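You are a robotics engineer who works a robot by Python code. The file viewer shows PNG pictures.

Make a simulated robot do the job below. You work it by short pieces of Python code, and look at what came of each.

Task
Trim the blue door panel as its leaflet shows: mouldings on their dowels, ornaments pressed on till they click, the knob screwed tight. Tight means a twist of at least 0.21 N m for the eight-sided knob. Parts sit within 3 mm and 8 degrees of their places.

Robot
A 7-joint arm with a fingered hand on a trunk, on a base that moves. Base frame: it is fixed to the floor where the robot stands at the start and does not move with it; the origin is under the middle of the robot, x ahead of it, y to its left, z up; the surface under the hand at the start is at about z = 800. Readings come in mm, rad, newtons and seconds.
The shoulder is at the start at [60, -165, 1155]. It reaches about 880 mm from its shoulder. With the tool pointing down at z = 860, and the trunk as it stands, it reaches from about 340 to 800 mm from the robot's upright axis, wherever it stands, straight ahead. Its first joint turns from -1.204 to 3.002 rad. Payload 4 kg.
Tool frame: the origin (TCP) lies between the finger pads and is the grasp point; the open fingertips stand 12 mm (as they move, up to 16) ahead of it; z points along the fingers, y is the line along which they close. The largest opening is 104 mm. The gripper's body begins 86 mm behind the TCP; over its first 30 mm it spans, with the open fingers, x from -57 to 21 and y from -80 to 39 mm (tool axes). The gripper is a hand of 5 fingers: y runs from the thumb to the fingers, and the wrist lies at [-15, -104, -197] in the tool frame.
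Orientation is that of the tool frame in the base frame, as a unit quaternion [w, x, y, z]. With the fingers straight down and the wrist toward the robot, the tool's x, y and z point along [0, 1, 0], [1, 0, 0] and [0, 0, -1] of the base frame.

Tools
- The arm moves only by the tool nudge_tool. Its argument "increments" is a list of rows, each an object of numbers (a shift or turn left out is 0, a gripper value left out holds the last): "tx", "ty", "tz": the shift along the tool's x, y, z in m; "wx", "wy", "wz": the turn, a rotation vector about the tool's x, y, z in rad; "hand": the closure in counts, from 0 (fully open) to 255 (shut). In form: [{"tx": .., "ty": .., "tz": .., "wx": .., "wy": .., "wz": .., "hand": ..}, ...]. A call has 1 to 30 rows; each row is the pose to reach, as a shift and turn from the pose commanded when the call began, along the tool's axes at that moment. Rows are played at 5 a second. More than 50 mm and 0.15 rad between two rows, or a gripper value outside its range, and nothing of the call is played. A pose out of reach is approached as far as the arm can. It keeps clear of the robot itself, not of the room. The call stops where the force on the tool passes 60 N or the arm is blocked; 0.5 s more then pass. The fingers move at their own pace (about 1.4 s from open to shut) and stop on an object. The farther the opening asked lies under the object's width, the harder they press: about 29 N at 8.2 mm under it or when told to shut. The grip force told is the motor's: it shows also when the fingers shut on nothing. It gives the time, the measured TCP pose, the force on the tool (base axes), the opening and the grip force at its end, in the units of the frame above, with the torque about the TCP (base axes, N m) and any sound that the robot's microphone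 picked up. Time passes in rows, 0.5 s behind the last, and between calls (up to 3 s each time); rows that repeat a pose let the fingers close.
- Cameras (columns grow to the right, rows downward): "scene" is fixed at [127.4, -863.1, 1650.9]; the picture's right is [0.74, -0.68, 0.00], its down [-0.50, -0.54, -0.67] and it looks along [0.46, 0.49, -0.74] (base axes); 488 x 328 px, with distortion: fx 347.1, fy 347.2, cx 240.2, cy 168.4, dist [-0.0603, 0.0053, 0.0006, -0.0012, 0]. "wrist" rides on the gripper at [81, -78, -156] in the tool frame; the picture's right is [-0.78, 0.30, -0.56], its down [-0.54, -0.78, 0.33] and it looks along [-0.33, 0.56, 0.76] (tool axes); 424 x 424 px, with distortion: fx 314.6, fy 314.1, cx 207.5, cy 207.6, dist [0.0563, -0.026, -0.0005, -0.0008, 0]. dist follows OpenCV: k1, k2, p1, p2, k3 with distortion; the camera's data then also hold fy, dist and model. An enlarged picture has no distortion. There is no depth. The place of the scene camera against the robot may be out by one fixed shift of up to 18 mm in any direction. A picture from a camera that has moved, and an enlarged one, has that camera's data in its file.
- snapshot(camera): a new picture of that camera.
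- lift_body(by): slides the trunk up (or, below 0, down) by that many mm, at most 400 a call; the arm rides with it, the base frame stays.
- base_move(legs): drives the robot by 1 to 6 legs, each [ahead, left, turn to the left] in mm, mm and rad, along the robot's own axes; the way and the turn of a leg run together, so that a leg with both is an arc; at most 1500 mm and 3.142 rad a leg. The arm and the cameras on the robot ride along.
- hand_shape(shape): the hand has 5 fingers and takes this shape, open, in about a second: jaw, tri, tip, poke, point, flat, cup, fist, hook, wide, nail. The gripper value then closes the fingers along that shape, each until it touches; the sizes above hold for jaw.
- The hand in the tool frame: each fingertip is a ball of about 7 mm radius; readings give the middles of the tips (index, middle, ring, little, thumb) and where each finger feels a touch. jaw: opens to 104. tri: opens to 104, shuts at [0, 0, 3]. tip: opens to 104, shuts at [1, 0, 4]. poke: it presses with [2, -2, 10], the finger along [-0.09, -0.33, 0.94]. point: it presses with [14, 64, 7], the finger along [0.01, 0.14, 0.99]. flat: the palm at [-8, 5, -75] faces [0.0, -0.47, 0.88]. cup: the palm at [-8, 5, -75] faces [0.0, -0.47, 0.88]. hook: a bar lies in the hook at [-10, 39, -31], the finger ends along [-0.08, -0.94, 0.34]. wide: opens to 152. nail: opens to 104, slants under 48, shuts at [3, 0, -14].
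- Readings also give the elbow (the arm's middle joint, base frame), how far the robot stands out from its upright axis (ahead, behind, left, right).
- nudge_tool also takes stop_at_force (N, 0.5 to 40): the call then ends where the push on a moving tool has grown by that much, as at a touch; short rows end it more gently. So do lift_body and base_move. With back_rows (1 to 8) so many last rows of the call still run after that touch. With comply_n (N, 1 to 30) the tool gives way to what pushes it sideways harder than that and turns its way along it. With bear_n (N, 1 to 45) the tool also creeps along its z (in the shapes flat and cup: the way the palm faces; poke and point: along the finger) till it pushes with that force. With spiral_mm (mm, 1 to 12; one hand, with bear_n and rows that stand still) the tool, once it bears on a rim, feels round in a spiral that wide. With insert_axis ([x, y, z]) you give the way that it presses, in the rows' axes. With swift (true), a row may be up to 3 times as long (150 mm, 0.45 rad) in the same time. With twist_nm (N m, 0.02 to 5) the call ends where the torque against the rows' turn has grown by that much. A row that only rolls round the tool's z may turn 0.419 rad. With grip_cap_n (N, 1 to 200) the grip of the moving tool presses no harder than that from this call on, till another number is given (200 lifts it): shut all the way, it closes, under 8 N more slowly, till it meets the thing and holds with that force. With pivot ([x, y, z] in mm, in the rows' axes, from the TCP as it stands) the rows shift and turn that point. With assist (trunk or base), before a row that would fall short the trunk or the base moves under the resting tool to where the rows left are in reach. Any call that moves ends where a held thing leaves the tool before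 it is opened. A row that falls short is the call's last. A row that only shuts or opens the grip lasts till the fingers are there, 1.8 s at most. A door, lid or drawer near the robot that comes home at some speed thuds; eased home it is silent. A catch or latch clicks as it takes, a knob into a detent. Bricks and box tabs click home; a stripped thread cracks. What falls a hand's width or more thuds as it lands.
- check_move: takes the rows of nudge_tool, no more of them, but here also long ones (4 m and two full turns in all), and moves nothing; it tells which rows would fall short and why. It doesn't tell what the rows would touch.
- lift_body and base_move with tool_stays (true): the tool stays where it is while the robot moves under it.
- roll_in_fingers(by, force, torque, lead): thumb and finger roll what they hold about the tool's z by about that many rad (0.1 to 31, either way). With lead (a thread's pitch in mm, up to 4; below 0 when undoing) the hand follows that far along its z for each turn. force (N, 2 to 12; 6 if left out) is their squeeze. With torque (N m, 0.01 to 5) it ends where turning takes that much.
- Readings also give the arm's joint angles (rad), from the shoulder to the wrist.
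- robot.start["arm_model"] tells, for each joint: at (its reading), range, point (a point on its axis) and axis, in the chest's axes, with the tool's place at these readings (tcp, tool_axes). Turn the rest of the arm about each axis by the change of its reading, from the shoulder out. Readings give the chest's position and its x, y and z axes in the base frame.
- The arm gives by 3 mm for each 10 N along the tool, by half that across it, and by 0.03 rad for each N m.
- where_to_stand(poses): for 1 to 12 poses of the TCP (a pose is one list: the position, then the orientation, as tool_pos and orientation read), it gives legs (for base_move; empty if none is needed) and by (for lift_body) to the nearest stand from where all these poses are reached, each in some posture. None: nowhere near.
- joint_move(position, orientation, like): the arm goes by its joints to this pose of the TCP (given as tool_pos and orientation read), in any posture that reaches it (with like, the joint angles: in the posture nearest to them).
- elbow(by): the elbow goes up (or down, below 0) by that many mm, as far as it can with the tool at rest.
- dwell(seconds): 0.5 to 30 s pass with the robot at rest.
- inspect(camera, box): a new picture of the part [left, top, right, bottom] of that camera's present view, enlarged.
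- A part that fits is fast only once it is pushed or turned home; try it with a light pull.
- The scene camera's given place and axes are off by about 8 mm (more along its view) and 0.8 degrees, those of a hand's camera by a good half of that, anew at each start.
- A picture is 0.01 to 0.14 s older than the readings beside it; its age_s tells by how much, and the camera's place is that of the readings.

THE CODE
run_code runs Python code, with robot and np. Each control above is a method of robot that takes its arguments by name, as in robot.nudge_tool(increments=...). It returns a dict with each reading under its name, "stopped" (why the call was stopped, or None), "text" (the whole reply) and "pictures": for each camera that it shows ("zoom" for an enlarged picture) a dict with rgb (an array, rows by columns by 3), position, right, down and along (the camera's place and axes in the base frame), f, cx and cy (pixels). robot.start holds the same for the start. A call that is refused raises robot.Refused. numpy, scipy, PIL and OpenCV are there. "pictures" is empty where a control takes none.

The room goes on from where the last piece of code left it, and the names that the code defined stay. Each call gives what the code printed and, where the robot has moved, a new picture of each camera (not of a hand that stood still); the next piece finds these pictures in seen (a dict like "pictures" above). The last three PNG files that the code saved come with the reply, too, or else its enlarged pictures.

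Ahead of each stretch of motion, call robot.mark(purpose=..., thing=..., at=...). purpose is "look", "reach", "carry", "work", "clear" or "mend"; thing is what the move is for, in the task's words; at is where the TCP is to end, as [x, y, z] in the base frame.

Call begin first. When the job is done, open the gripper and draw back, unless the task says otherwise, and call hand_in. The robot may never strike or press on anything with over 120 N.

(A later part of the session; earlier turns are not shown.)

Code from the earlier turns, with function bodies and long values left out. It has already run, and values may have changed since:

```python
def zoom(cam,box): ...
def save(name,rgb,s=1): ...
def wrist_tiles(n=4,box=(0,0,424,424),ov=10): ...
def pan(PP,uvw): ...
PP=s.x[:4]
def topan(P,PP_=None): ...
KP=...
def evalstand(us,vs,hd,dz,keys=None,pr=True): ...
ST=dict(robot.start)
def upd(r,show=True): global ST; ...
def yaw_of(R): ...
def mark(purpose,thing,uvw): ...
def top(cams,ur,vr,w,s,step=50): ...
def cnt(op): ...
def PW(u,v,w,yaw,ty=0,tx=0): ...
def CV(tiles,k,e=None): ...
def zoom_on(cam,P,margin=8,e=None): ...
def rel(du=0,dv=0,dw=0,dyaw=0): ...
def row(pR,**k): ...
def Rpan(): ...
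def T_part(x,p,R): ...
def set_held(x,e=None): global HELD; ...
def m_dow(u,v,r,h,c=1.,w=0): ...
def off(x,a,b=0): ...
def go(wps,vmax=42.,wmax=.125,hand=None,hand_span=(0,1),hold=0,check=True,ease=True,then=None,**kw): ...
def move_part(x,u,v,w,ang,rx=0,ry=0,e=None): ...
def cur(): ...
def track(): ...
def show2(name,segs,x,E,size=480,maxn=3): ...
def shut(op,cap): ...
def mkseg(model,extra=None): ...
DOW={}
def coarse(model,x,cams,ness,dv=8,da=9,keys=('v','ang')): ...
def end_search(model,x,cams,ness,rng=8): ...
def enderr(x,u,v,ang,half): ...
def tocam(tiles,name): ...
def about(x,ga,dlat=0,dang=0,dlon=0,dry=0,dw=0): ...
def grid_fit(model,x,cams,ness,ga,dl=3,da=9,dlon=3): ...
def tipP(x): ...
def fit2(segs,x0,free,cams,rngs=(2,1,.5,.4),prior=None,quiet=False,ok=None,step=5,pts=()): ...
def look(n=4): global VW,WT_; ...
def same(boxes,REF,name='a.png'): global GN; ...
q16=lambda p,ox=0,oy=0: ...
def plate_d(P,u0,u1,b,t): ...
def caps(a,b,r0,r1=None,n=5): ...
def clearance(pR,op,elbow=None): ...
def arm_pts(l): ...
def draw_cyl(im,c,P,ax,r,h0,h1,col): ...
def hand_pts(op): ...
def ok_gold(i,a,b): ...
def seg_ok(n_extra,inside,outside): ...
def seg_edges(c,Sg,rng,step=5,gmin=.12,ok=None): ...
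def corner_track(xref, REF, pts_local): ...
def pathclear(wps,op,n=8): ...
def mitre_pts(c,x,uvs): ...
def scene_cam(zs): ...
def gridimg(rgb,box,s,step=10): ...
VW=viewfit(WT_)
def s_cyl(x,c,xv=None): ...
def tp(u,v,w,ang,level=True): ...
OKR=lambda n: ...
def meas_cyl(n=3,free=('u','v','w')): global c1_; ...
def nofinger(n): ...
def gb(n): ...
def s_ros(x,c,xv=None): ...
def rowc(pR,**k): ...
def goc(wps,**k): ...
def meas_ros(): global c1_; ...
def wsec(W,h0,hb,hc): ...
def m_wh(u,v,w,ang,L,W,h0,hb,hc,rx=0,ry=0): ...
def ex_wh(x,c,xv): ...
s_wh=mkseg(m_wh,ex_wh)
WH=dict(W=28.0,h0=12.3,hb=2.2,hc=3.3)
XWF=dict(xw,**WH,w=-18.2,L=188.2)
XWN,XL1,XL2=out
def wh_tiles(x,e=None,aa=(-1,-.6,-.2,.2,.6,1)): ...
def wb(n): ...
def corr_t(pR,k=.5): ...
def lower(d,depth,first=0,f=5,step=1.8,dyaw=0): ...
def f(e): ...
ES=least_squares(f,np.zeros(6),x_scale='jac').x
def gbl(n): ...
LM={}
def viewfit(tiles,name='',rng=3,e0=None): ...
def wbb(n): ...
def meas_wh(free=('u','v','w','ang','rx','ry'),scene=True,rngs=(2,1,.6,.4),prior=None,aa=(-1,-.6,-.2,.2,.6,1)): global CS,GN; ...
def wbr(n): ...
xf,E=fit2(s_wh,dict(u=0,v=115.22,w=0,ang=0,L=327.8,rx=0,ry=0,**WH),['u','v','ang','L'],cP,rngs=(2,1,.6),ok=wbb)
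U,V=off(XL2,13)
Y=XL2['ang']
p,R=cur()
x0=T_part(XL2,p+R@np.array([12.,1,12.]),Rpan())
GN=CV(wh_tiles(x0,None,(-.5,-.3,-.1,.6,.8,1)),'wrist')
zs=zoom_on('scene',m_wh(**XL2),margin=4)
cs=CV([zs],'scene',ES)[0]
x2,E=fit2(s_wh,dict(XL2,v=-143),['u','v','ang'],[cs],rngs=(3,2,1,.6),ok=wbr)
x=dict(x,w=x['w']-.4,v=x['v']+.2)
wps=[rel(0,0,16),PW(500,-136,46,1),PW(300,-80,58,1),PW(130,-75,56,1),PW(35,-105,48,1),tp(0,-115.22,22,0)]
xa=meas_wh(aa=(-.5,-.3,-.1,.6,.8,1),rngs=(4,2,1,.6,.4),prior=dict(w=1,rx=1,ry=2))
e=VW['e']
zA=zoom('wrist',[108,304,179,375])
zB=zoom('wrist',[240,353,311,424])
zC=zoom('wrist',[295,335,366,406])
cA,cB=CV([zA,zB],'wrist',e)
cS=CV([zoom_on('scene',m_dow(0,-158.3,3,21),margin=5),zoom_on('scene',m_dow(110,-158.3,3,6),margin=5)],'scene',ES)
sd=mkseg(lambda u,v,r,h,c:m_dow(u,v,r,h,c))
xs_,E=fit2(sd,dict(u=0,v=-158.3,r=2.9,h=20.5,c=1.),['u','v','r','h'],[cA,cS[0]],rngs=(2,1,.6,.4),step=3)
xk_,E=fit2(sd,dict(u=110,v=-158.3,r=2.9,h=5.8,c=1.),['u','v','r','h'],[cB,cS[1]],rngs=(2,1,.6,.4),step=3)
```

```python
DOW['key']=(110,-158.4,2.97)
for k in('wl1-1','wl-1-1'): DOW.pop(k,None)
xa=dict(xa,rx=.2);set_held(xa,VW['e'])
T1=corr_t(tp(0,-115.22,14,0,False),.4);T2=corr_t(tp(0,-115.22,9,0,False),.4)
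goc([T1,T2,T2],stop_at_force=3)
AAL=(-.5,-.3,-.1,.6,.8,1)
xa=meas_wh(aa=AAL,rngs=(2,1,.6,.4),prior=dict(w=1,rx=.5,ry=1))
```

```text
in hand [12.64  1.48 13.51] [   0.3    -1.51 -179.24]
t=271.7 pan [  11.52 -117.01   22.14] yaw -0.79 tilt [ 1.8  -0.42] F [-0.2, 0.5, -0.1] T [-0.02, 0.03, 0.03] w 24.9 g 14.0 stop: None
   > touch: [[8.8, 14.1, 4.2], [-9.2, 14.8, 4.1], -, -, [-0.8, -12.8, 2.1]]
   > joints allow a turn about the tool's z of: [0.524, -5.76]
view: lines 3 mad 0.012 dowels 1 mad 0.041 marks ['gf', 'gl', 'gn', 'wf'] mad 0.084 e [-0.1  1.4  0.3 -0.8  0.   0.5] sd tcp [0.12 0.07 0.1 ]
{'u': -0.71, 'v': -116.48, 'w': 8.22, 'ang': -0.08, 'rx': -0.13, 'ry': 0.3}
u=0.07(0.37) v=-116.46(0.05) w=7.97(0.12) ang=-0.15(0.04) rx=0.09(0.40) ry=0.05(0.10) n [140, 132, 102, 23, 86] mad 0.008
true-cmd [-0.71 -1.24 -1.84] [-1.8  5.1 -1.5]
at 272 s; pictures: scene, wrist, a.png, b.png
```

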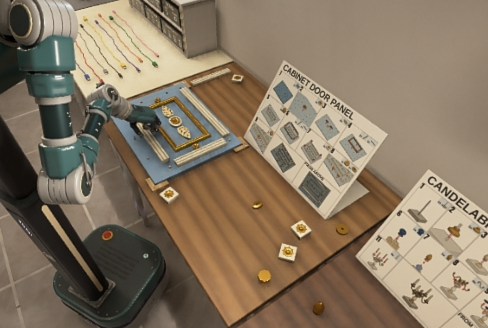

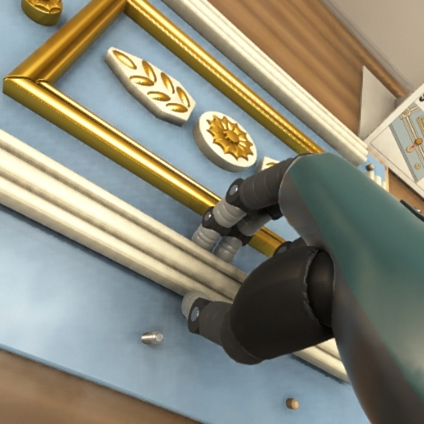

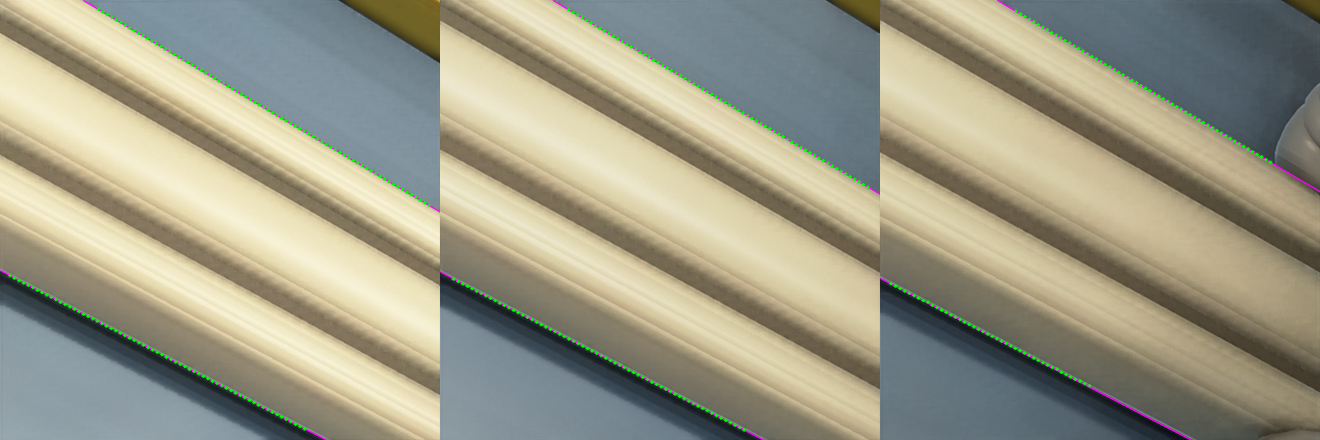

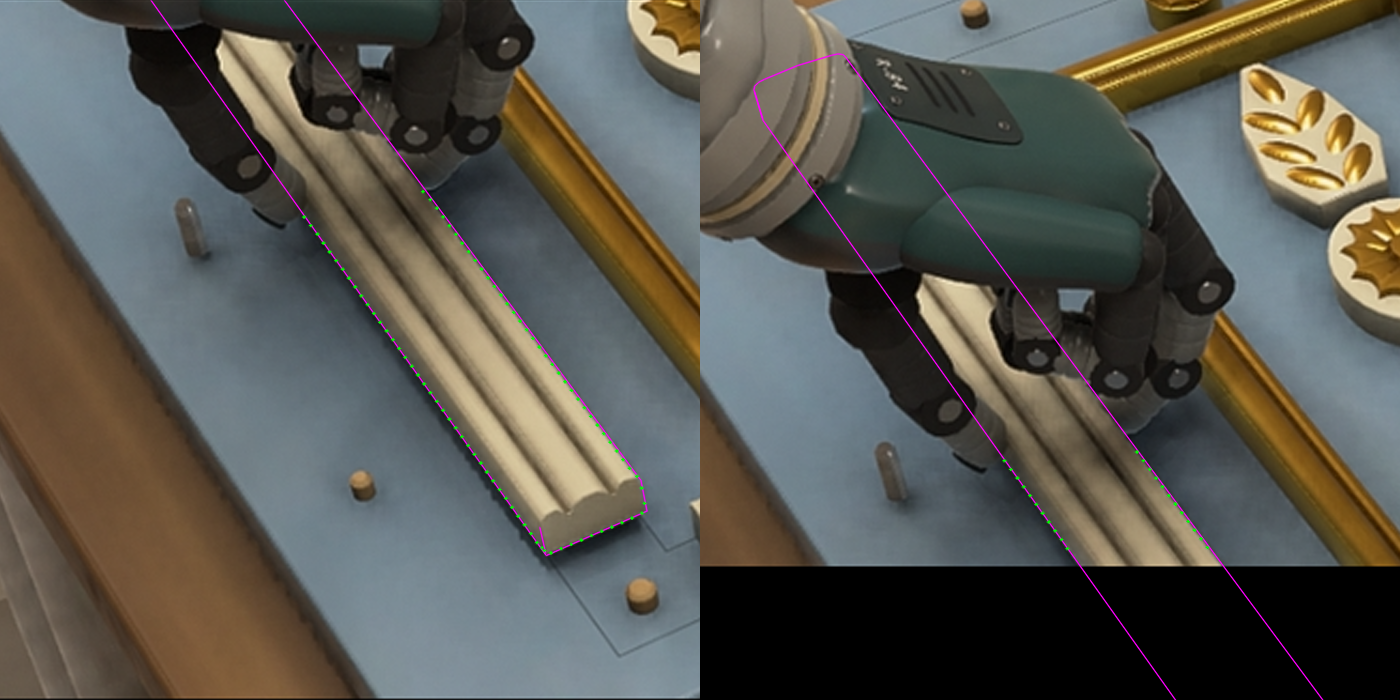

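```python
xa=dict(xa,u=-.2);set_held(xa,VW['e'])
lower((0.1,.9),9.4,first=.6,f=5,step=1.6,dyaw=.1)
xa=meas_wh(aa=AAL,rngs=(1.5,1,.6,.4),prior=dict(w=1,rx=.5,ry=1))
```

```text
in hand [12.12  1.52 13.74] [   0.52   -1.76 -179.32]
t=273.4 pan [  12.94 -116.09   14.68] yaw -0.80 tilt [ 1.75 -0.44] F [1.6, -1.9, 0.3] T [-0.05, -0.02, -0.01] w 24.8 g 14.2 stop: None
   > touch: [[9.5, 14.0, 4.0], [-8.6, 15.4, 3.7], -, -, [-1.3, -12.8, 1.9]]
   > joints allow a turn about the tool's z of: [0.524, -5.76]
view: lines 4 mad 0.009 dowels 1 mad 0.038 marks ['gf', 'gl', 'gn', 'wf', 'wr'] mad 0.081 e [-1.5  1.1  0.2  0.5  1.1  0.4] sd tcp [0.11 0.07 0.09]
{'u': -0.03, 'v': -115.57, 'w': 0.01, 'ang': -0.14, 'rx': 0.16, 'ry': -0.03}
u=1.80(0.41) v=-115.40(0.05) w=-0.09(0.14) ang=-0.39(0.04) rx=0.79(0.42) ry=-0.76(0.11) n [132, 132, 96, 18, 81] mad 0.018
true-cmd [-0.72 -1.32 -0.6 ] [-0.6  3.8 -2.9]
at 273 s; pictures: scene, wrist, a.png, b.png
```

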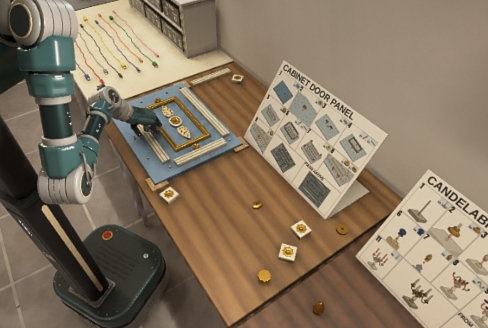

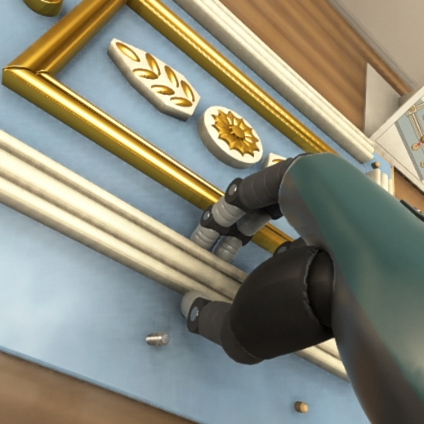

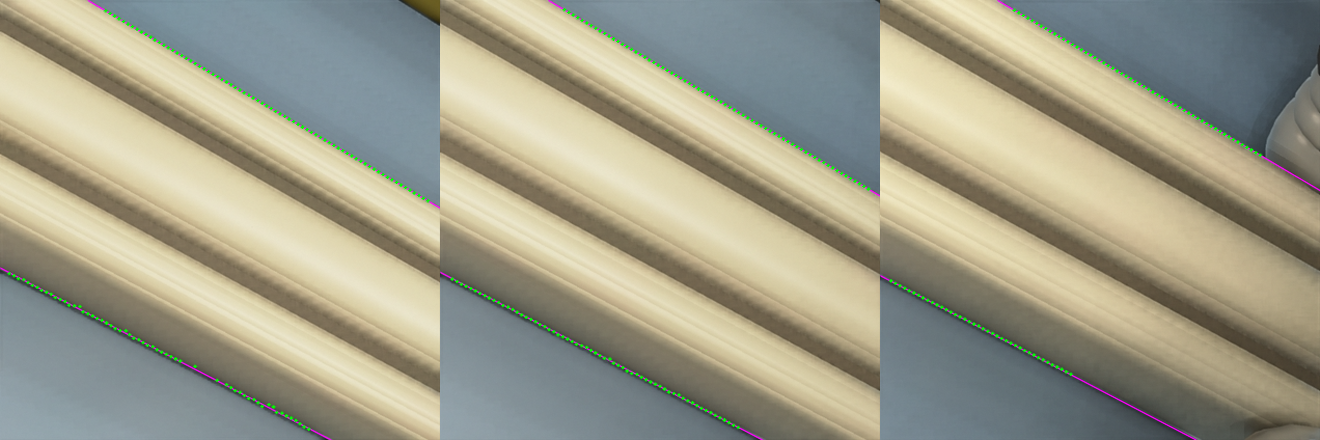

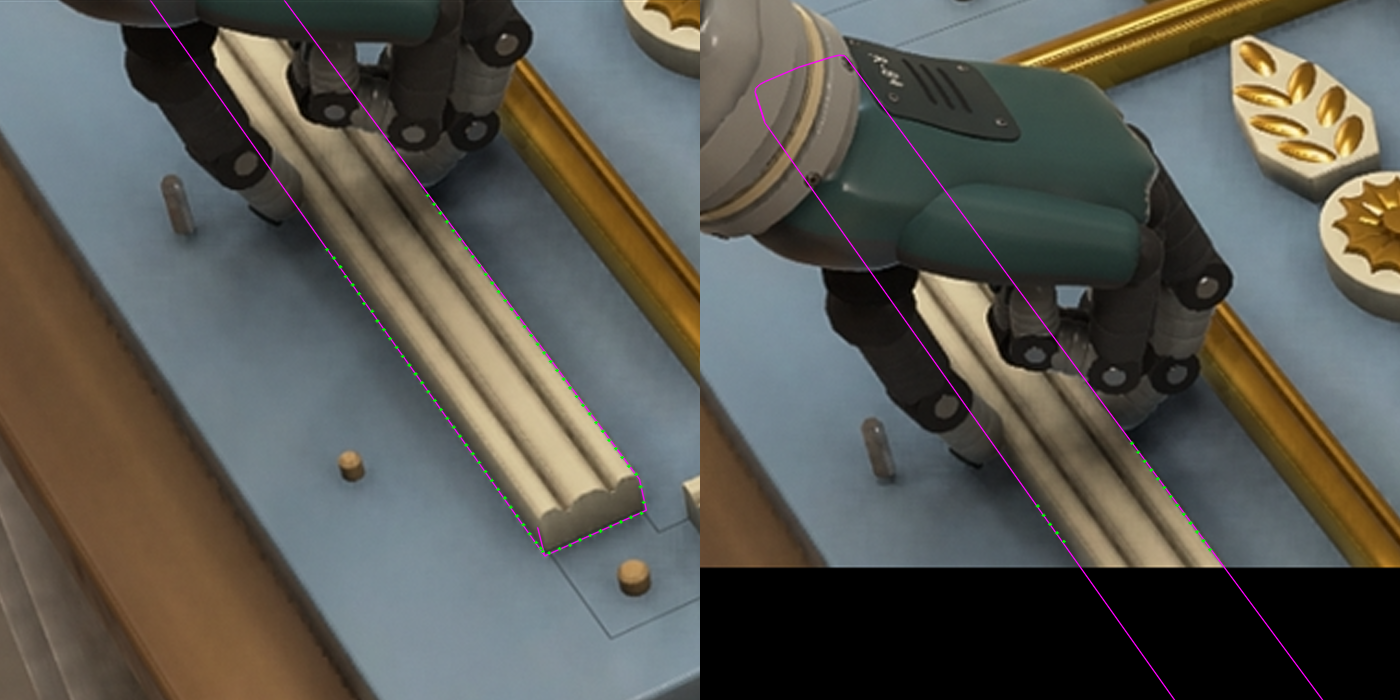

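```python
KP['wsf']=(-200,246,-6,90.5,0);KP['bf']=(-122.6,355,-5,41.5,0)
for dz in (0,30,60): evalstand(167,-306,29,dz,keys=['wsf','bf','wsp','bp2'])
mark('work','white moulding',[13,-116,13])
upd(robot.nudge_tool(increments=[row(rel(0,0,-1.))],stop_at_force=4))
mark('clear','white moulding',[13,-116,40])
upd(robot.nudge_tool(increments=[row(rel(0,0.5,.5),hand=cnt(35)),row(rel(0,0.5,1.5),hand=cnt(35))]))
XWF.update(WH,L=187.5);U,V=off(XWF,-23);Y=XWF['ang']
wps=[rel(0,0,14),PW(5,-100,48,3),PW(-85,40,60,42),PW(-165,175,55,78)]
mark('reach','white moulding',[U,V,-6])
go(wps,hand=cnt(42),hand_span=(.4,1));print(ST['joint angles'],topan(np.array(ST['elbow'])))
```

```text
wsf d=643 n25 margin 0.56 j4 [ 1.28  0.35 -1.36  0.6   1.89 -1.01 -1.05] elb [102.  16. 249.] wr [ 683. -206. -147.]
  wsp d=405 n 5 margin 0.57 j4 [ 1.02  0.73 -1.31  1.95  1.09 -0.97  0.11] elb [240.  -1. 205.] wr [ 435.  -86. -129.]
   bf d=645 n26 margin 0.53 j4 [ 1.27  0.43 -1.32  0.56  1.41 -0.76 -0.14] elb [127.  20. 250.] wr [ 678. -265. -146.]
  bp2 d=463 n 5 margin 0.80 j4 [ 1.25  0.69 -1.51  1.71  0.81 -1.02  0.92] elb [216.  21. 255.] wr [ 501. -100. -123.]
base [ 177.845   -5.024 1156.   ] [  54.684 -435.259  337.883]
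  wsf d=650 n25 margin 0.45 j4 [ 1.23  0.3  -1.31  0.49  1.88 -1.01 -1.13] elb [ 86.   8. 264.] wr [ 683. -206. -177.]
  wsp d=415 n 5 margin 0.61 j4 [ 0.94  0.71 -1.28  1.91  1.04 -0.94  0.07] elb [240. -11. 214.] wr [ 435.  -86. -159.]
   bf d=653 n24 margin 0.41 j4 [ 1.23  0.37 -1.27  0.44  1.42 -0.72 -0.23] elb [109.  14. 266.] wr [ 678. -265. -176.]
  bp2 d=472 n 6 margin 0.84 j4 [ 1.17  0.67 -1.48  1.67  0.75 -0.99  0.91] elb [214.  14. 263.] wr [ 501. -100. -153.]
base [ 177.845   -5.024 1186.   ] [  54.684 -435.259  367.883]
  wsf d=659 n26 margin 0.25 j4 [ 1.21  0.2  -1.25  0.28  1.88 -1.01 -1.27] elb [ 56.  -5. 284.] wr [ 683. -206. -207.]
  wsp d=428 n 6 margin 0.66 j4 [ 1.03  0.71 -1.48  1.86  1.03 -0.79  0.13] elb [236.  -2. 262.] wr [ 435.  -86. -189.]
   bf none d=661
  bp2 d=483 n 6 margin 0.89 j4 [ 1.09  0.65 -1.45  1.63  0.69 -0.96  0.9 ] elb [212.   7. 271.] wr [ 501. -100. -183.]
base [ 177.845   -5.024 1216.   ] [  54.684 -435.259  397.883]
t=274.5 pan [  12.81 -116.02   14.29] yaw -0.76 tilt [ 1.81 -0.44] F [0.0, -1.7, 1.3] T [0.0, -0.03, 0.0] w 24.8 g 14.1 stop: stopped in row 1: the force on the tool changed by as much as was asked; the commanded pose now lies on the row's line, as far along as the tool got
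   > touch: [[9.0, 13.7, 3.9], [-9.0, 15.5, 3.8], -, -, [0.3, -14.2, 2.2]]
   > joints allow a turn about the tool's z of: [0.524, -5.76]
   > stopped in row 1: the force on the tool changed by as much as was asked; the commanded pose now lies on the row's line, as far along as the tool got
t=276.2 pan [  12.44 -116.3    13.57] yaw -0.81 tilt [ 1.75 -0.53] F [-0.1, 0.3, 0.6] T [0.0, -0.02, -0.01] w 35.7 g 0.1 stop: None
   > joints allow a turn about the tool's z of: [0.524, -5.76]
t=280.1 pan [-165.66  177.25   54.19] yaw 78.07 tilt [-0.05 -0.04] F [-0.3, -0.2, 0.5] T [0.02, -0.03, 0.01] w 42.0 g 0.2 stop: None
   > joints allow a turn about the tool's z of: [2.443, -0.698]
[0.693, 0.368, -0.634, 1.047, 1.033, -0.979, -0.684] [160.386 -64.259 289.483]
at 280 s; pictures: scene, wrist
```

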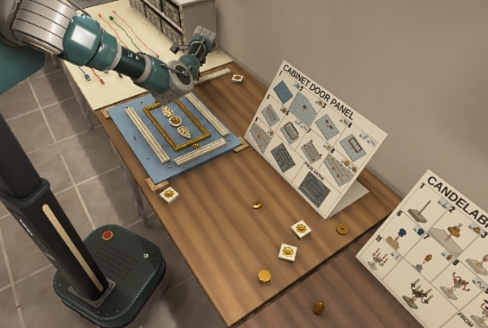

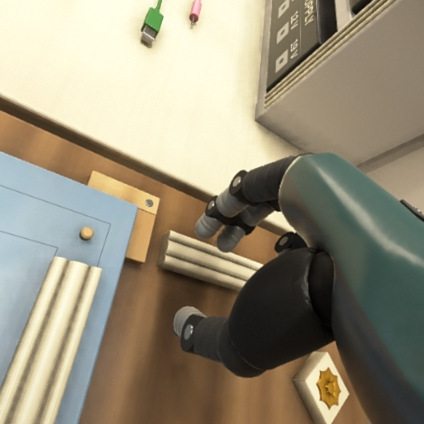

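```python
upd(robot.lift_body(by=-180,tool_stays=True));print(ST['joint angles'],topan(np.array(ST['elbow'])))
wps=[PW(U,V,22,Y)]
go(wps+[PW(U,V,-6,Y)],check='only')
go(wps,vmax=30,hold=1);print(ST['joint angles'],topan(np.array(ST['elbow'])),ST['fingertips'])
WT_=wrist_tiles(4);VW=viewfit(WT_);c19=CV(WT_,'wrist',VW['e'])
x,E=fit2(s_wh,XWF,['u','v','w','ang'],c19,rngs=(2,1,.5),prior=dict(w=.3));show2('a.png',s_wh,x,E);track()
save('b.png',top(c19,(-290,-130),(140,330),-18,5,20))
```

```text
t=283.4 pan [-164.87  176.73   56.63] yaw 78.15 tilt [-0.03 -0.06] F [-0.3, -0.2, 0.2] T [0.03, 0.0, -0.02] w 42.0 g 0.2 stop: None
[0.86, 0.482, -0.602, 1.391, 1.051, -1.321, -0.394] [179.3   -23.228 160.183]
5 every row is in reach
t=285.0 pan [-200.57  247.08   21.66] yaw 90.67 tilt [0.2  0.05] F [-0.7, -0.3, 1.2] T [0.0, 0.06, -0.01] w 42.0 g 0.1 stop: None
   > joints allow a turn about the tool's z of: [2.443, -0.175]
[1.115, 0.257, -0.614, 0.658, 1.19, -1.267, -0.998] [ 87.078  -4.96  215.283] [[8.1, 28.8, 4.4], [-9.4, 28.0, 4.0], [-25.2, -6.7, -54.9], [-36.7, -7.9, -61.5], [-0.1, -28.7, 2.8]]
view: lines 0 mad 0.000 dowels 0 mad 0.000 marks [] mad 0.000 e [0. 0. 0. 0. 0. 0.] sd tcp [0.87 0.87 0.83]
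u=-200.77(0.04) v=269.03(0.03) w=-19.57(0.10) ang=90.60(0.02) n [13, 93, 157, 25, 6, 25] mad 0.059
true-cmd [-0.8   1.14 -0.38] [-3.4  0.8  2.1]
at 285 s; pictures: scene, wrist, a.png, b.png
```

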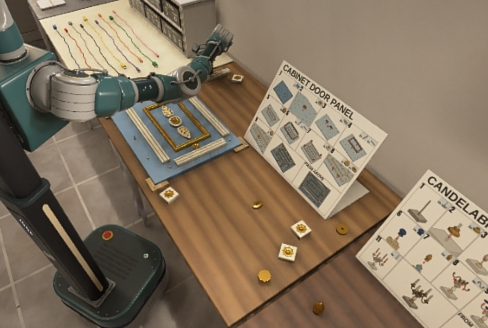

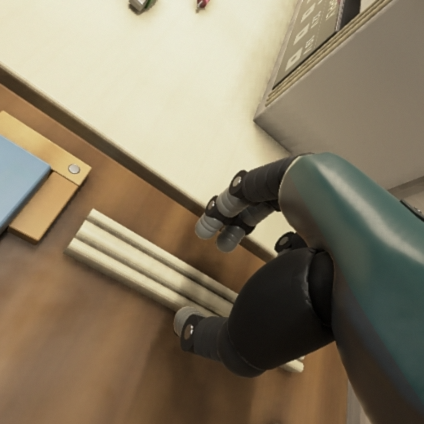

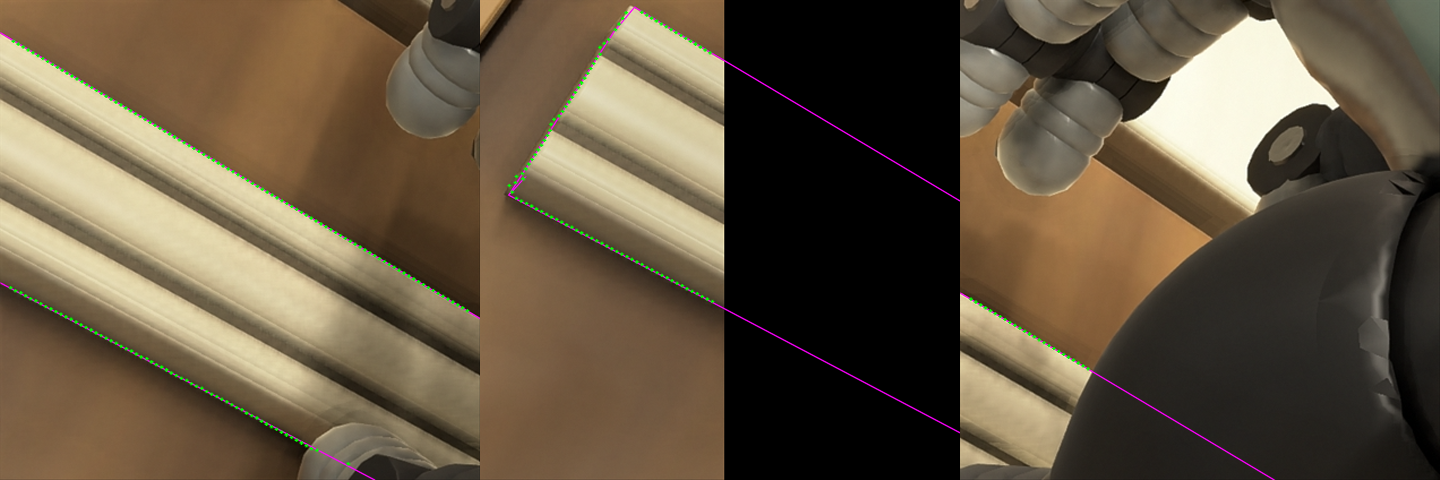

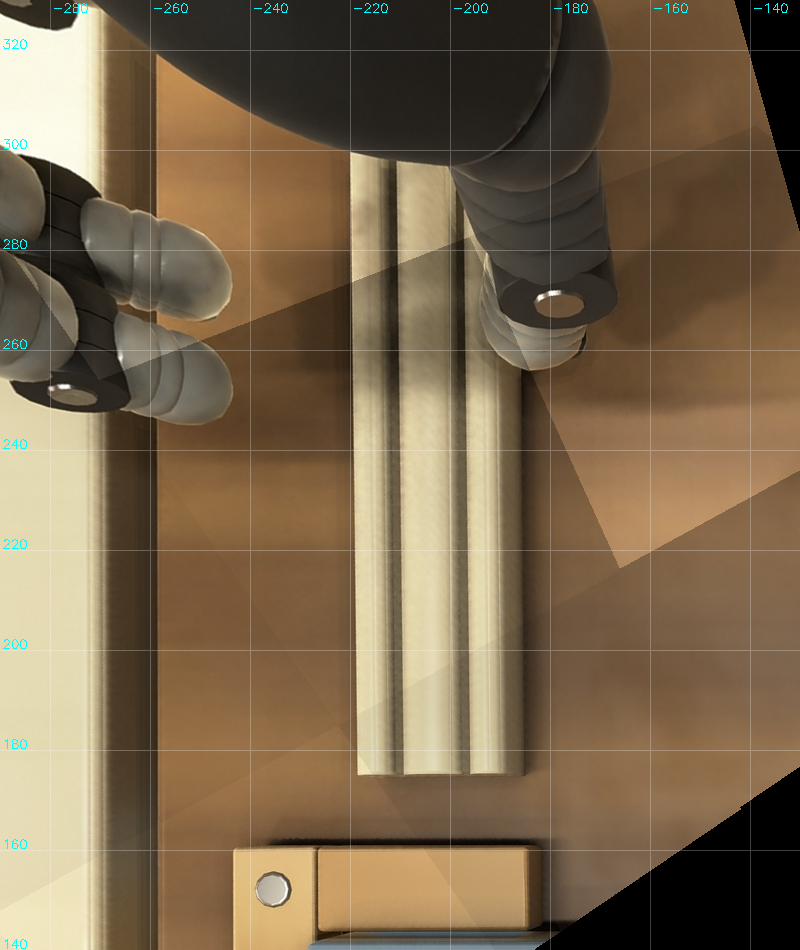

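```python
XWF.update(u=-200.4,v=269.1,ang=90.6);U,V=off(XWF,-23);Y=XWF['ang']
goc([PW(U+.4,V-.5,w_,Y) for w_ in (16,9,3,-2,-4.5,-6,-6)],stop_at_force=2.5)
shut(16,14);print(ST['fingertips'])
p,R=cur();x0=T_part(XWF,p+R@np.array([-23.,.8,12.3]),Rpan());x0.update(rx=0,ry=0,ang=yaw_of(R)-.5)
GN=CV(wh_tiles(x0,None),'wrist')
x,E=fit2(s_wh,x0,['u','v','w','ang'],GN,rngs=(2.5,1.5,.8,.4),prior=dict(w=.3))
show2('a.png',s_wh,x,E)
print((R.T@(pan(PP,[x['u'],x['v'],x['w']])-p)).round(2))
```

```text
t=287.5 pan [-198.64  248.73   -5.71] yaw 90.69 tilt [0.05 0.22] F [1.1, 0.7, 1.1] T [0.04, -0.06, -0.02] w 43.0 g 0.0 stop: None
   > touch: [-, [-12.6, 26.4, 12.1], -, -, -]
   > joints allow a turn about the tool's z of: [2.269, -0.175]
t=288.4 pan [-198.37  247.47   -6.17] yaw 90.62 tilt [ 0.23 -0.01] F [-0.1, -0.2, 1.8] T [-0.01, 0.03, 0.0] w 25.4 g 14.0 stop: None
   > mean force: [0.36, 0.05, 3.25]
   > touch: [[9.2, 15.8, 6.3], [-8.6, 13.7, 4.1], -, -, [0.1, -14.9, 3.1]]
   > joints allow a turn about the tool's z of: [2.269, -0.175]
[[9.0, 18.7, 3.6], [-8.7, 18.9, 3.9], [-24.2, -6.8, -56.8], [-36.2, -8.5, -64.3], [-0.7, -20.4, 2.3]]
u=-199.83(0.03) v=269.64(0.03) w=-18.13(0.06) ang=90.12(0.01) n [111, 126, 80, 14, 38, 88] mad 0.043
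[-22.24   1.22  11.87]
at 288 s; pictures: scene, wrist, a.png
```

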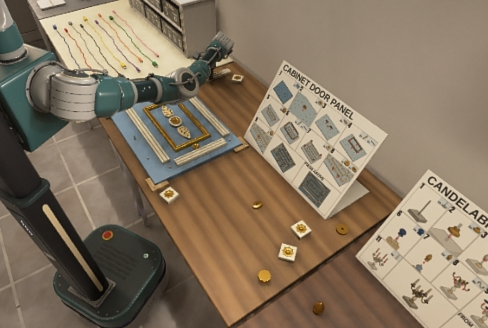

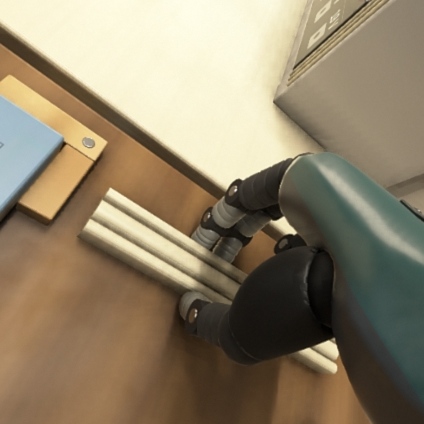

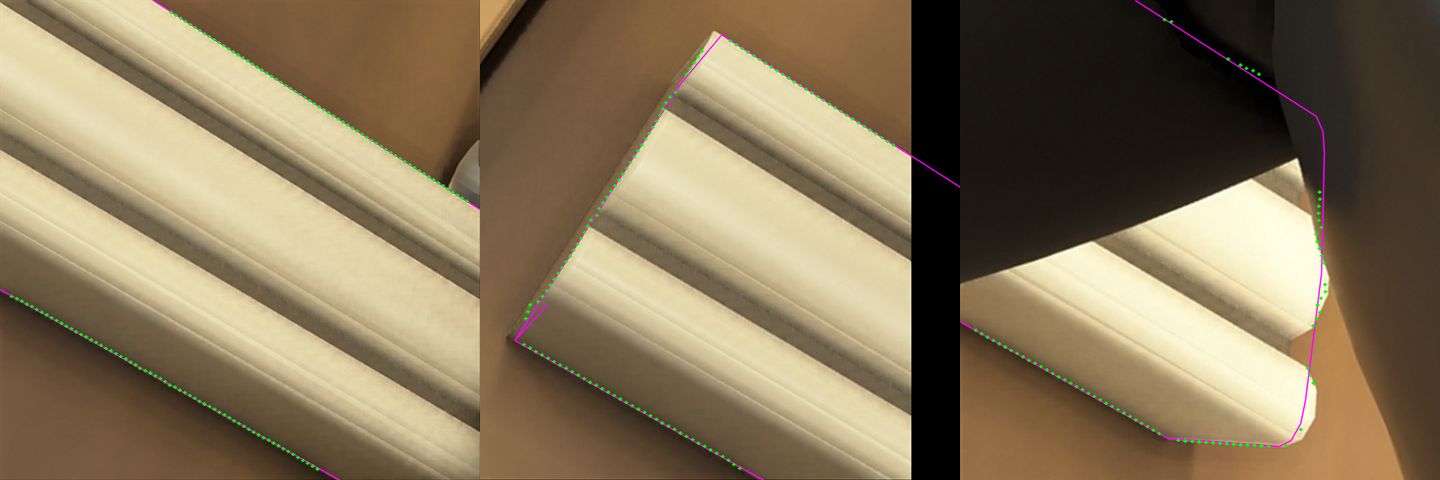

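```python
x=dict(x,v=x['v']-.6);set_held(x)
wps=[rel(0,0,16),PW(-196,235,40,90.5),PW(-188,130,50,90.5),PW(-186,10,44,90.5),tp(-185.38,0,20,90)]
go(wps+[tp(-185.38,0,0,90)],check='only')
mark('carry','white moulding',[-185.4,-22,13])
go(wps,hold=1);print(ST['joint angles'],topan(np.array(ST['elbow'])))
xn_,E=fit2(s_wh,dict(u=0,v=-115.22,w=0,ang=0,L=327.8,rx=0,ry=0,**WH),['u','v','ang'],CV([zoom('scene',b) for b in ([100,85,190,145],[110,125,200,185])],'scene',ES),rngs=(2,1,.6),ok=wb);LM['wn']=(s_wh,xn_,wb)
xa=meas_wh(rngs=(3,2,1,.6,.4),prior=dict(w=1,rx=1,ry=2))
```

```text
in hand [-21.64   1.23  11.87] [  0.01  -0.23 179.51]
10 every row is in reach
t=291.4 pan [-181.68  -19.89   29.05] yaw 90.64 tilt [0.28 0.13] F [0.3, 0.0, -0.4] T [-0.01, 0.02, 0.0] w 24.0 g 14.1 stop: None
   > touch: [[8.8, 12.9, 2.4], [-9.2, 12.8, 4.3], -, -, [-0.4, -15.0, 2.4]]
   > joints allow a turn about the tool's z of: [1.745, -3.142]
[0.607, 0.492, -0.705, 1.943, 0.941, -1.382, -0.164] [212.217 -69.786 103.283]
u=0.77(0.20) v=-115.82(0.07) ang=0.04(0.04) n [5, 37] mad 0.066
view: lines 30 mad 0.021 dowels 1 mad 0.048 marks ['gl', 'wf'] mad 0.144 e [ 0.9 -0.9 -0.3 -1.1  2.8 -0.3] sd tcp [0.08 0.07 0.14]
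{'u': -183.89, 'v': 2.37, 'w': 18.43, 'ang': 90.07, 'rx': 0.17, 'ry': -0.11}
u=-183.23(0.03) v=2.03(0.02) w=18.02(0.06) ang=90.72(0.02) rx=-0.08(0.31) ry=2.65(0.04) n [109, 106, 21, 18, 17, 60, 34] mad 0.013
true-cmd [ 1.03  2.3  -1.58] [-2.2  2.7  1.4]
at 291 s; pictures: scene, wrist, a.png, b.png
```

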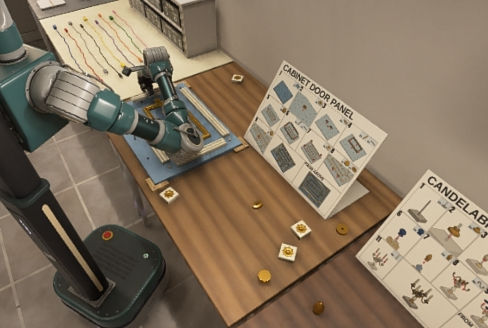

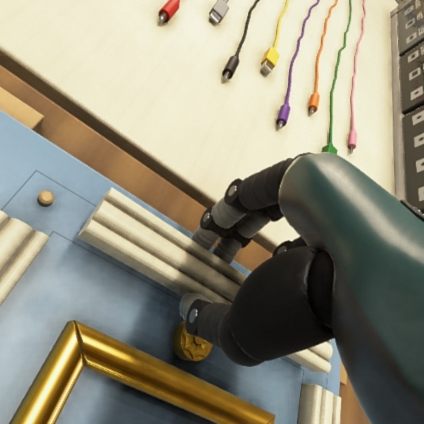

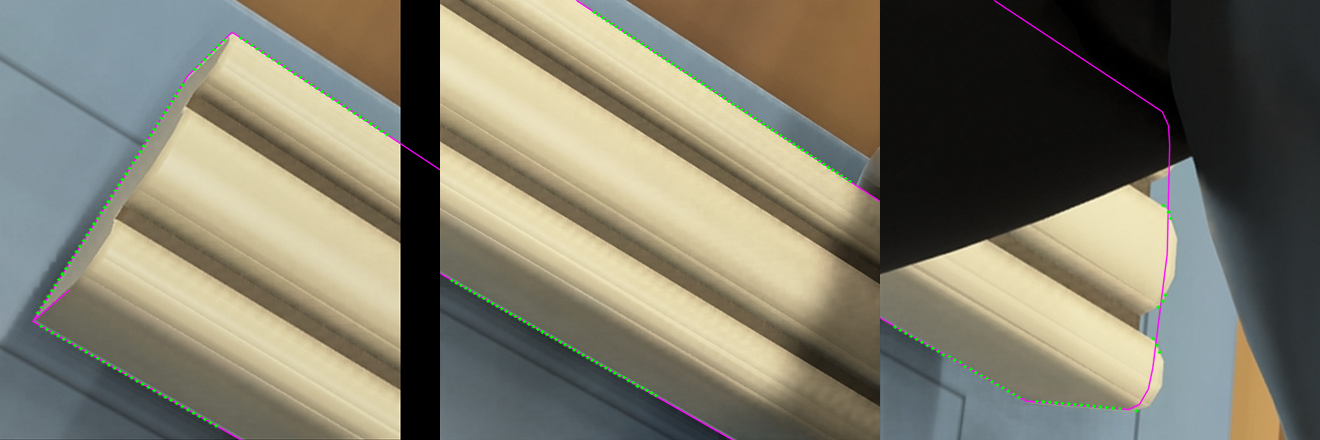

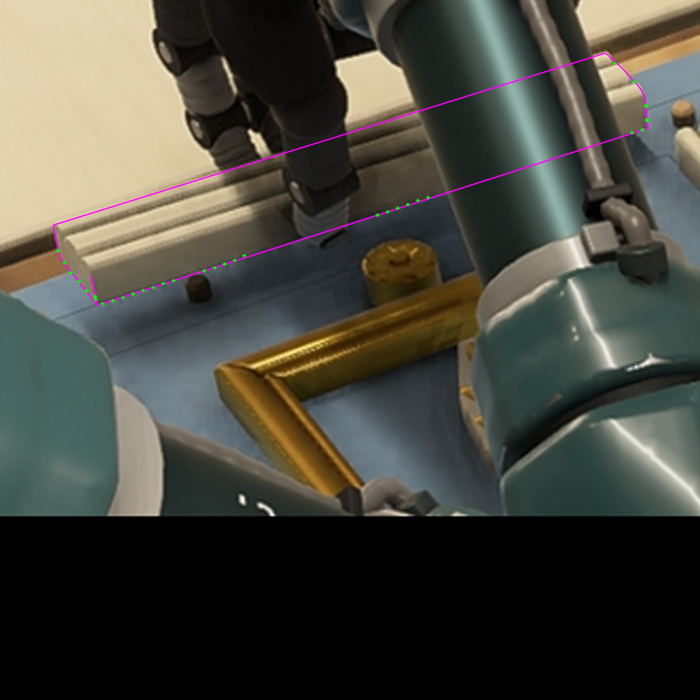

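```python
set_held(xa,VW['e'])
for k in('ws-1-1','ws-11'): DOW.pop(k,None)
upd(robot.elbow(by=70));print(ST['joint angles'],topan(np.array(ST['elbow'])))
xh=look(3)
T1=corr_t(tp(-185.38,0,13.5,90,False),.5);T2=corr_t(tp(-185.38,0,9,90,False),.5)
goc([T1,T2,T2],stop_at_force=3);print(topan(np.array(ST['elbow'])))
xa=meas_wh(rngs=(2,1,.6,.4),prior=dict(w=1,rx=1,ry=1))
```

```text
in hand [-21.29   0.57  12.28] [  -0.24    2.53 -179.86]
t=292.4 pan [-182.34  -20.08   31.36] yaw 90.51 tilt [ 0.05 -0.03] F [-0.1, 0.4, -0.1] T [0.02, 0.02, 0.0] w 24.0 g 13.8 stop: None
   > touch: [[8.7, 13.3, 3.0], [-8.7, 12.6, 3.8], -, -, [0.4, -15.1, 3.2]]
[0.845, 0.661, -1.031, 1.943, 1.065, -1.15, -0.009] [236.321 -24.32  166.783]
view: lines 28 mad 0.015 dowels 1 mad 0.044 marks ['gl', 'wf'] mad 0.159 e [ 0.1  0.9  1.3 -0.3  0.  -1.3] sd tcp [0.08 0.07 0.14]
{'u': -183.07, 'v': 2.28, 'w': 17.88, 'ang': 90.69, 'rx': -0.31, 'ry': 2.53}
t=293.3 pan [-184.69  -21.39   18.76] yaw 90.01 tilt [-2.51  0.14] F [-0.4, -0.3, 0.1] T [0.0, 0.02, 0.01] w 24.3 g 13.9 stop: None
   > touch: [[9.2, 13.6, 3.3], [-9.0, 13.4, 4.3], -, -, [-0.6, -14.6, 2.1]]
   > joints allow a turn about the tool's z of: [1.396, -3.142]
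[235.487 -30.112 159.483]
view: lines 34 mad 0.019 dowels 2 mad 0.067 marks ['gl', 'gn', 'wf'] mad 0.102 e [ 0.3  0.  -0.  -0.4 -1.1  1.4] sd tcp [0.06 0.04 0.09]
{'u': -185.17, 'v': 0.48, 'w': 7.45, 'ang': 90.09, 'rx': -0.12, 'ry': 0.11}
u=-185.85(0.05) v=-0.25(0.24) w=7.83(0.08) ang=91.99(0.04) rx=0.83(0.30) ry=0.44(0.09) n [55, 64, 19, 14, 21, 56, 25] mad 0.016
true-cmd [ 1.16  1.68 -1.49] [-1.8 -2.1  1.7]
at 293 s; pictures: scene, wrist, a.png, b.png
```

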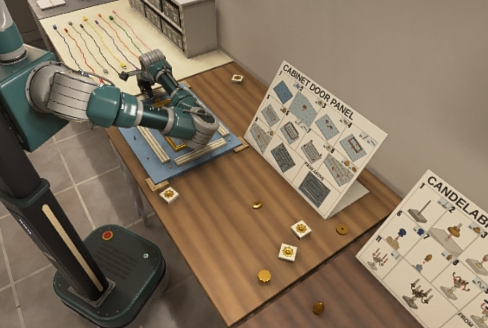

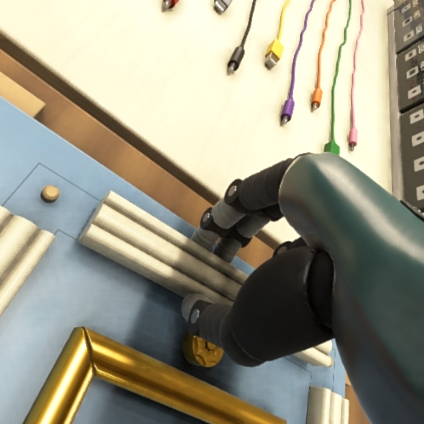

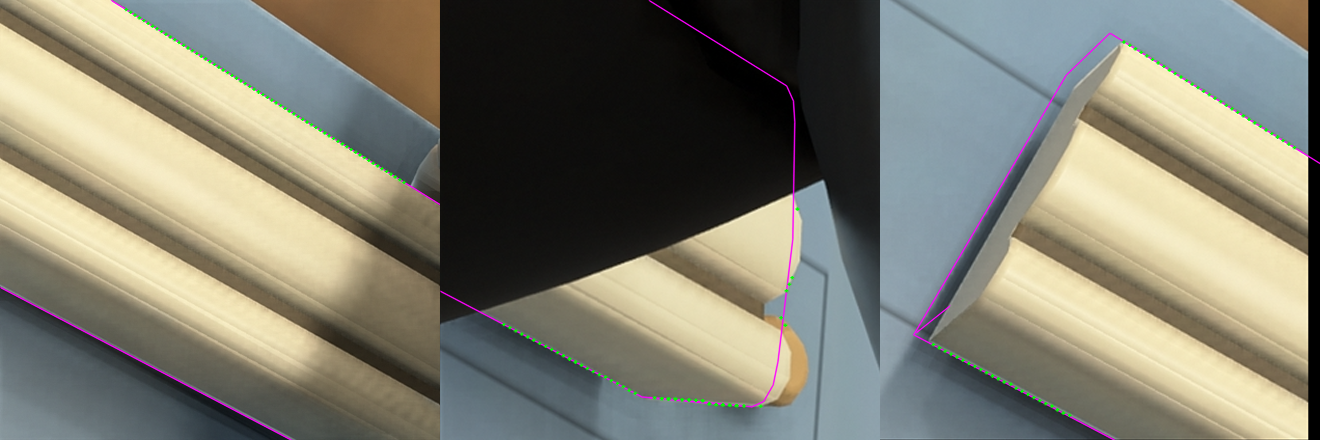

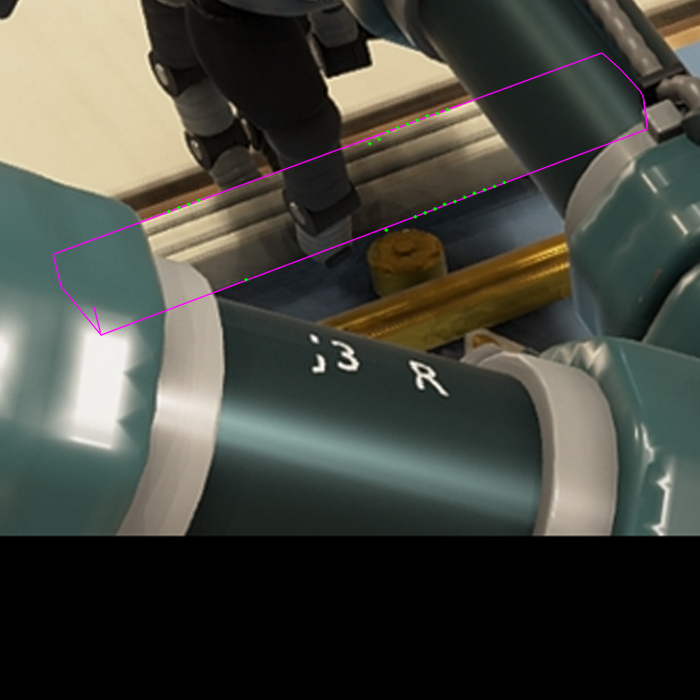

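```python
def wbb(n):
    def f(i,a,b):
        w=lambda a:a[2]-a[0]<9 and a[1]>.84*a[0] and a[1]>40;o=lambda a:a[2]-a[0]>12 or (a[1]<.8*a[0] and a[0]>40)
        return (w(a) and o(b)) or (w(b) and o(a))
    return f
xa,E=fit2(s_wh,dict(xa,v=1),['u','v','w','ang','rx','ry'],GN+CS,rngs=(1.2,.6,.4),ok=wbb,prior=dict(w=.5,rx=1,ry=1));show2('a.png',s_wh,xa,E,size=440)
```

```text
u=-185.96(0.09) v=1.04(0.13) w=7.63(0.11) ang=92.18(0.04) rx=1.23(0.46) ry=0.90(0.08) n [37, 64, 16, 14, 21, 57, 14] mad 0.012
at 293 s; pictures: a.png
```

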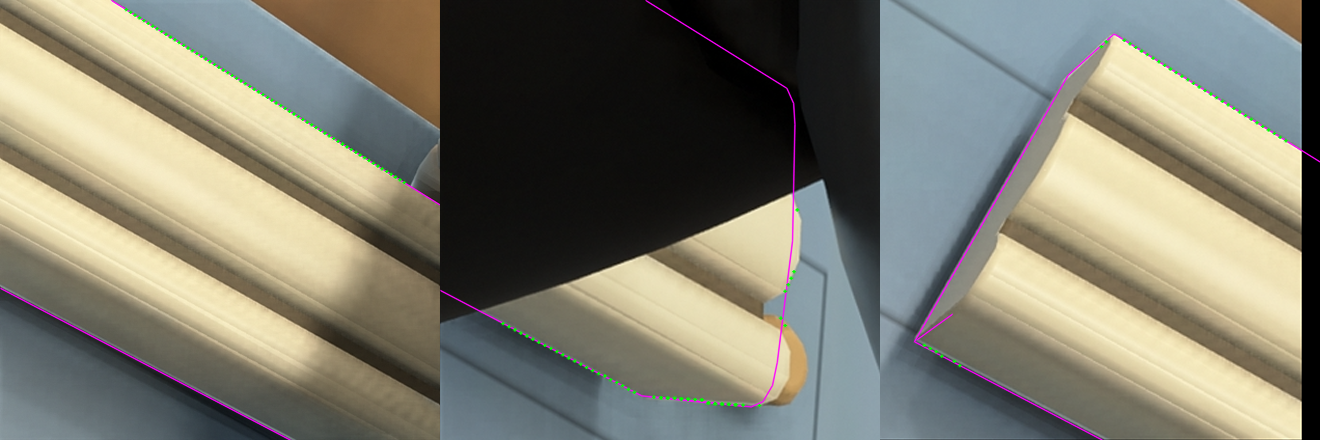

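```python
def wbb(n):
    def f(i,a,b):
        bl=lambda a:(a[2]-a[0])/(a.sum()+1e-6);br=lambda a:a[1]<.8*a[0] and a[0]>40
        w=lambda a:bl(a)<.04 and a[1]>.84*a[0] and a[1]>45;o=lambda a:(bl(a)>.05 and a[2]>14) or br(a)
        return (w(a) and o(b)) or (w(b) and o(a))
    return f
xa,E=fit2(s_wh,xa,['u','v','w','ang','rx','ry'],GN+CS,rngs=(.6,.4),ok=wbb,prior=dict(w=.5,rx=1,ry=1));show2('c.png',s_wh,xa,E,size=440)
set_held(xa,VW['e'])
T=move_part(xa,-185.38,0.1,8,90,rx=xa['rx']*.6,ry=0)
upd(robot.nudge_tool(increments=[row(T),row(T)],stop_at_force=3))
xa=meas_wh(rngs=(1.5,.8,.4),prior=dict(w=.5,rx=1,ry=1))
```

```text
u=-185.84(0.06) v=-0.19(0.26) w=7.86(0.08) ang=91.99(0.04) rx=0.93(0.34) ry=0.44(0.09) n [55, 64, 15, 13, 17, 55, 21] mad 0.014
in hand [-20.64   1.24  11.84] [   0.89    2.87 -177.96]
t=294.1 pan [-185.93  -22.23   20.33] yaw 87.93 tilt [-2.9  -0.18] F [-0.5, 0.0, -0.2] T [-0.06, -0.01, -0.02] w 23.1 g 14.6 stop: None
   > touch: [[9.4, 13.0, 2.8], [-9.0, 14.9, 3.6], -, -, [0.1, -14.3, 2.7]]
   > joints allow a turn about the tool's z of: [1.396, -3.316]
view: lines 33 mad 0.028 dowels 1 mad 0.027 marks ['gf', 'gl', 'gn', 'wf'] mad 0.110 e [ 0.4  0.5  1.3 -0.3 -1.6  1. ] sd tcp [0.06 0.04 0.1 ]
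{'u': -186.58, 'v': -0.17, 'w': 8.37, 'ang': 89.94, 'rx': 0.57, 'ry': 0.08}
u=-186.10(0.07) v=0.53(0.07) w=8.03(0.09) ang=88.24(0.03) rx=-1.17(0.52) ry=-0.40(0.06) n [66, 59, 15, 18, 10, 77, 18] mad 0.014
true-cmd [-0.18  1.44 -1.58] [-3.2 -1.8  0.6]
at 294 s; pictures: scene, wrist, c.png, a.png, b.png
```

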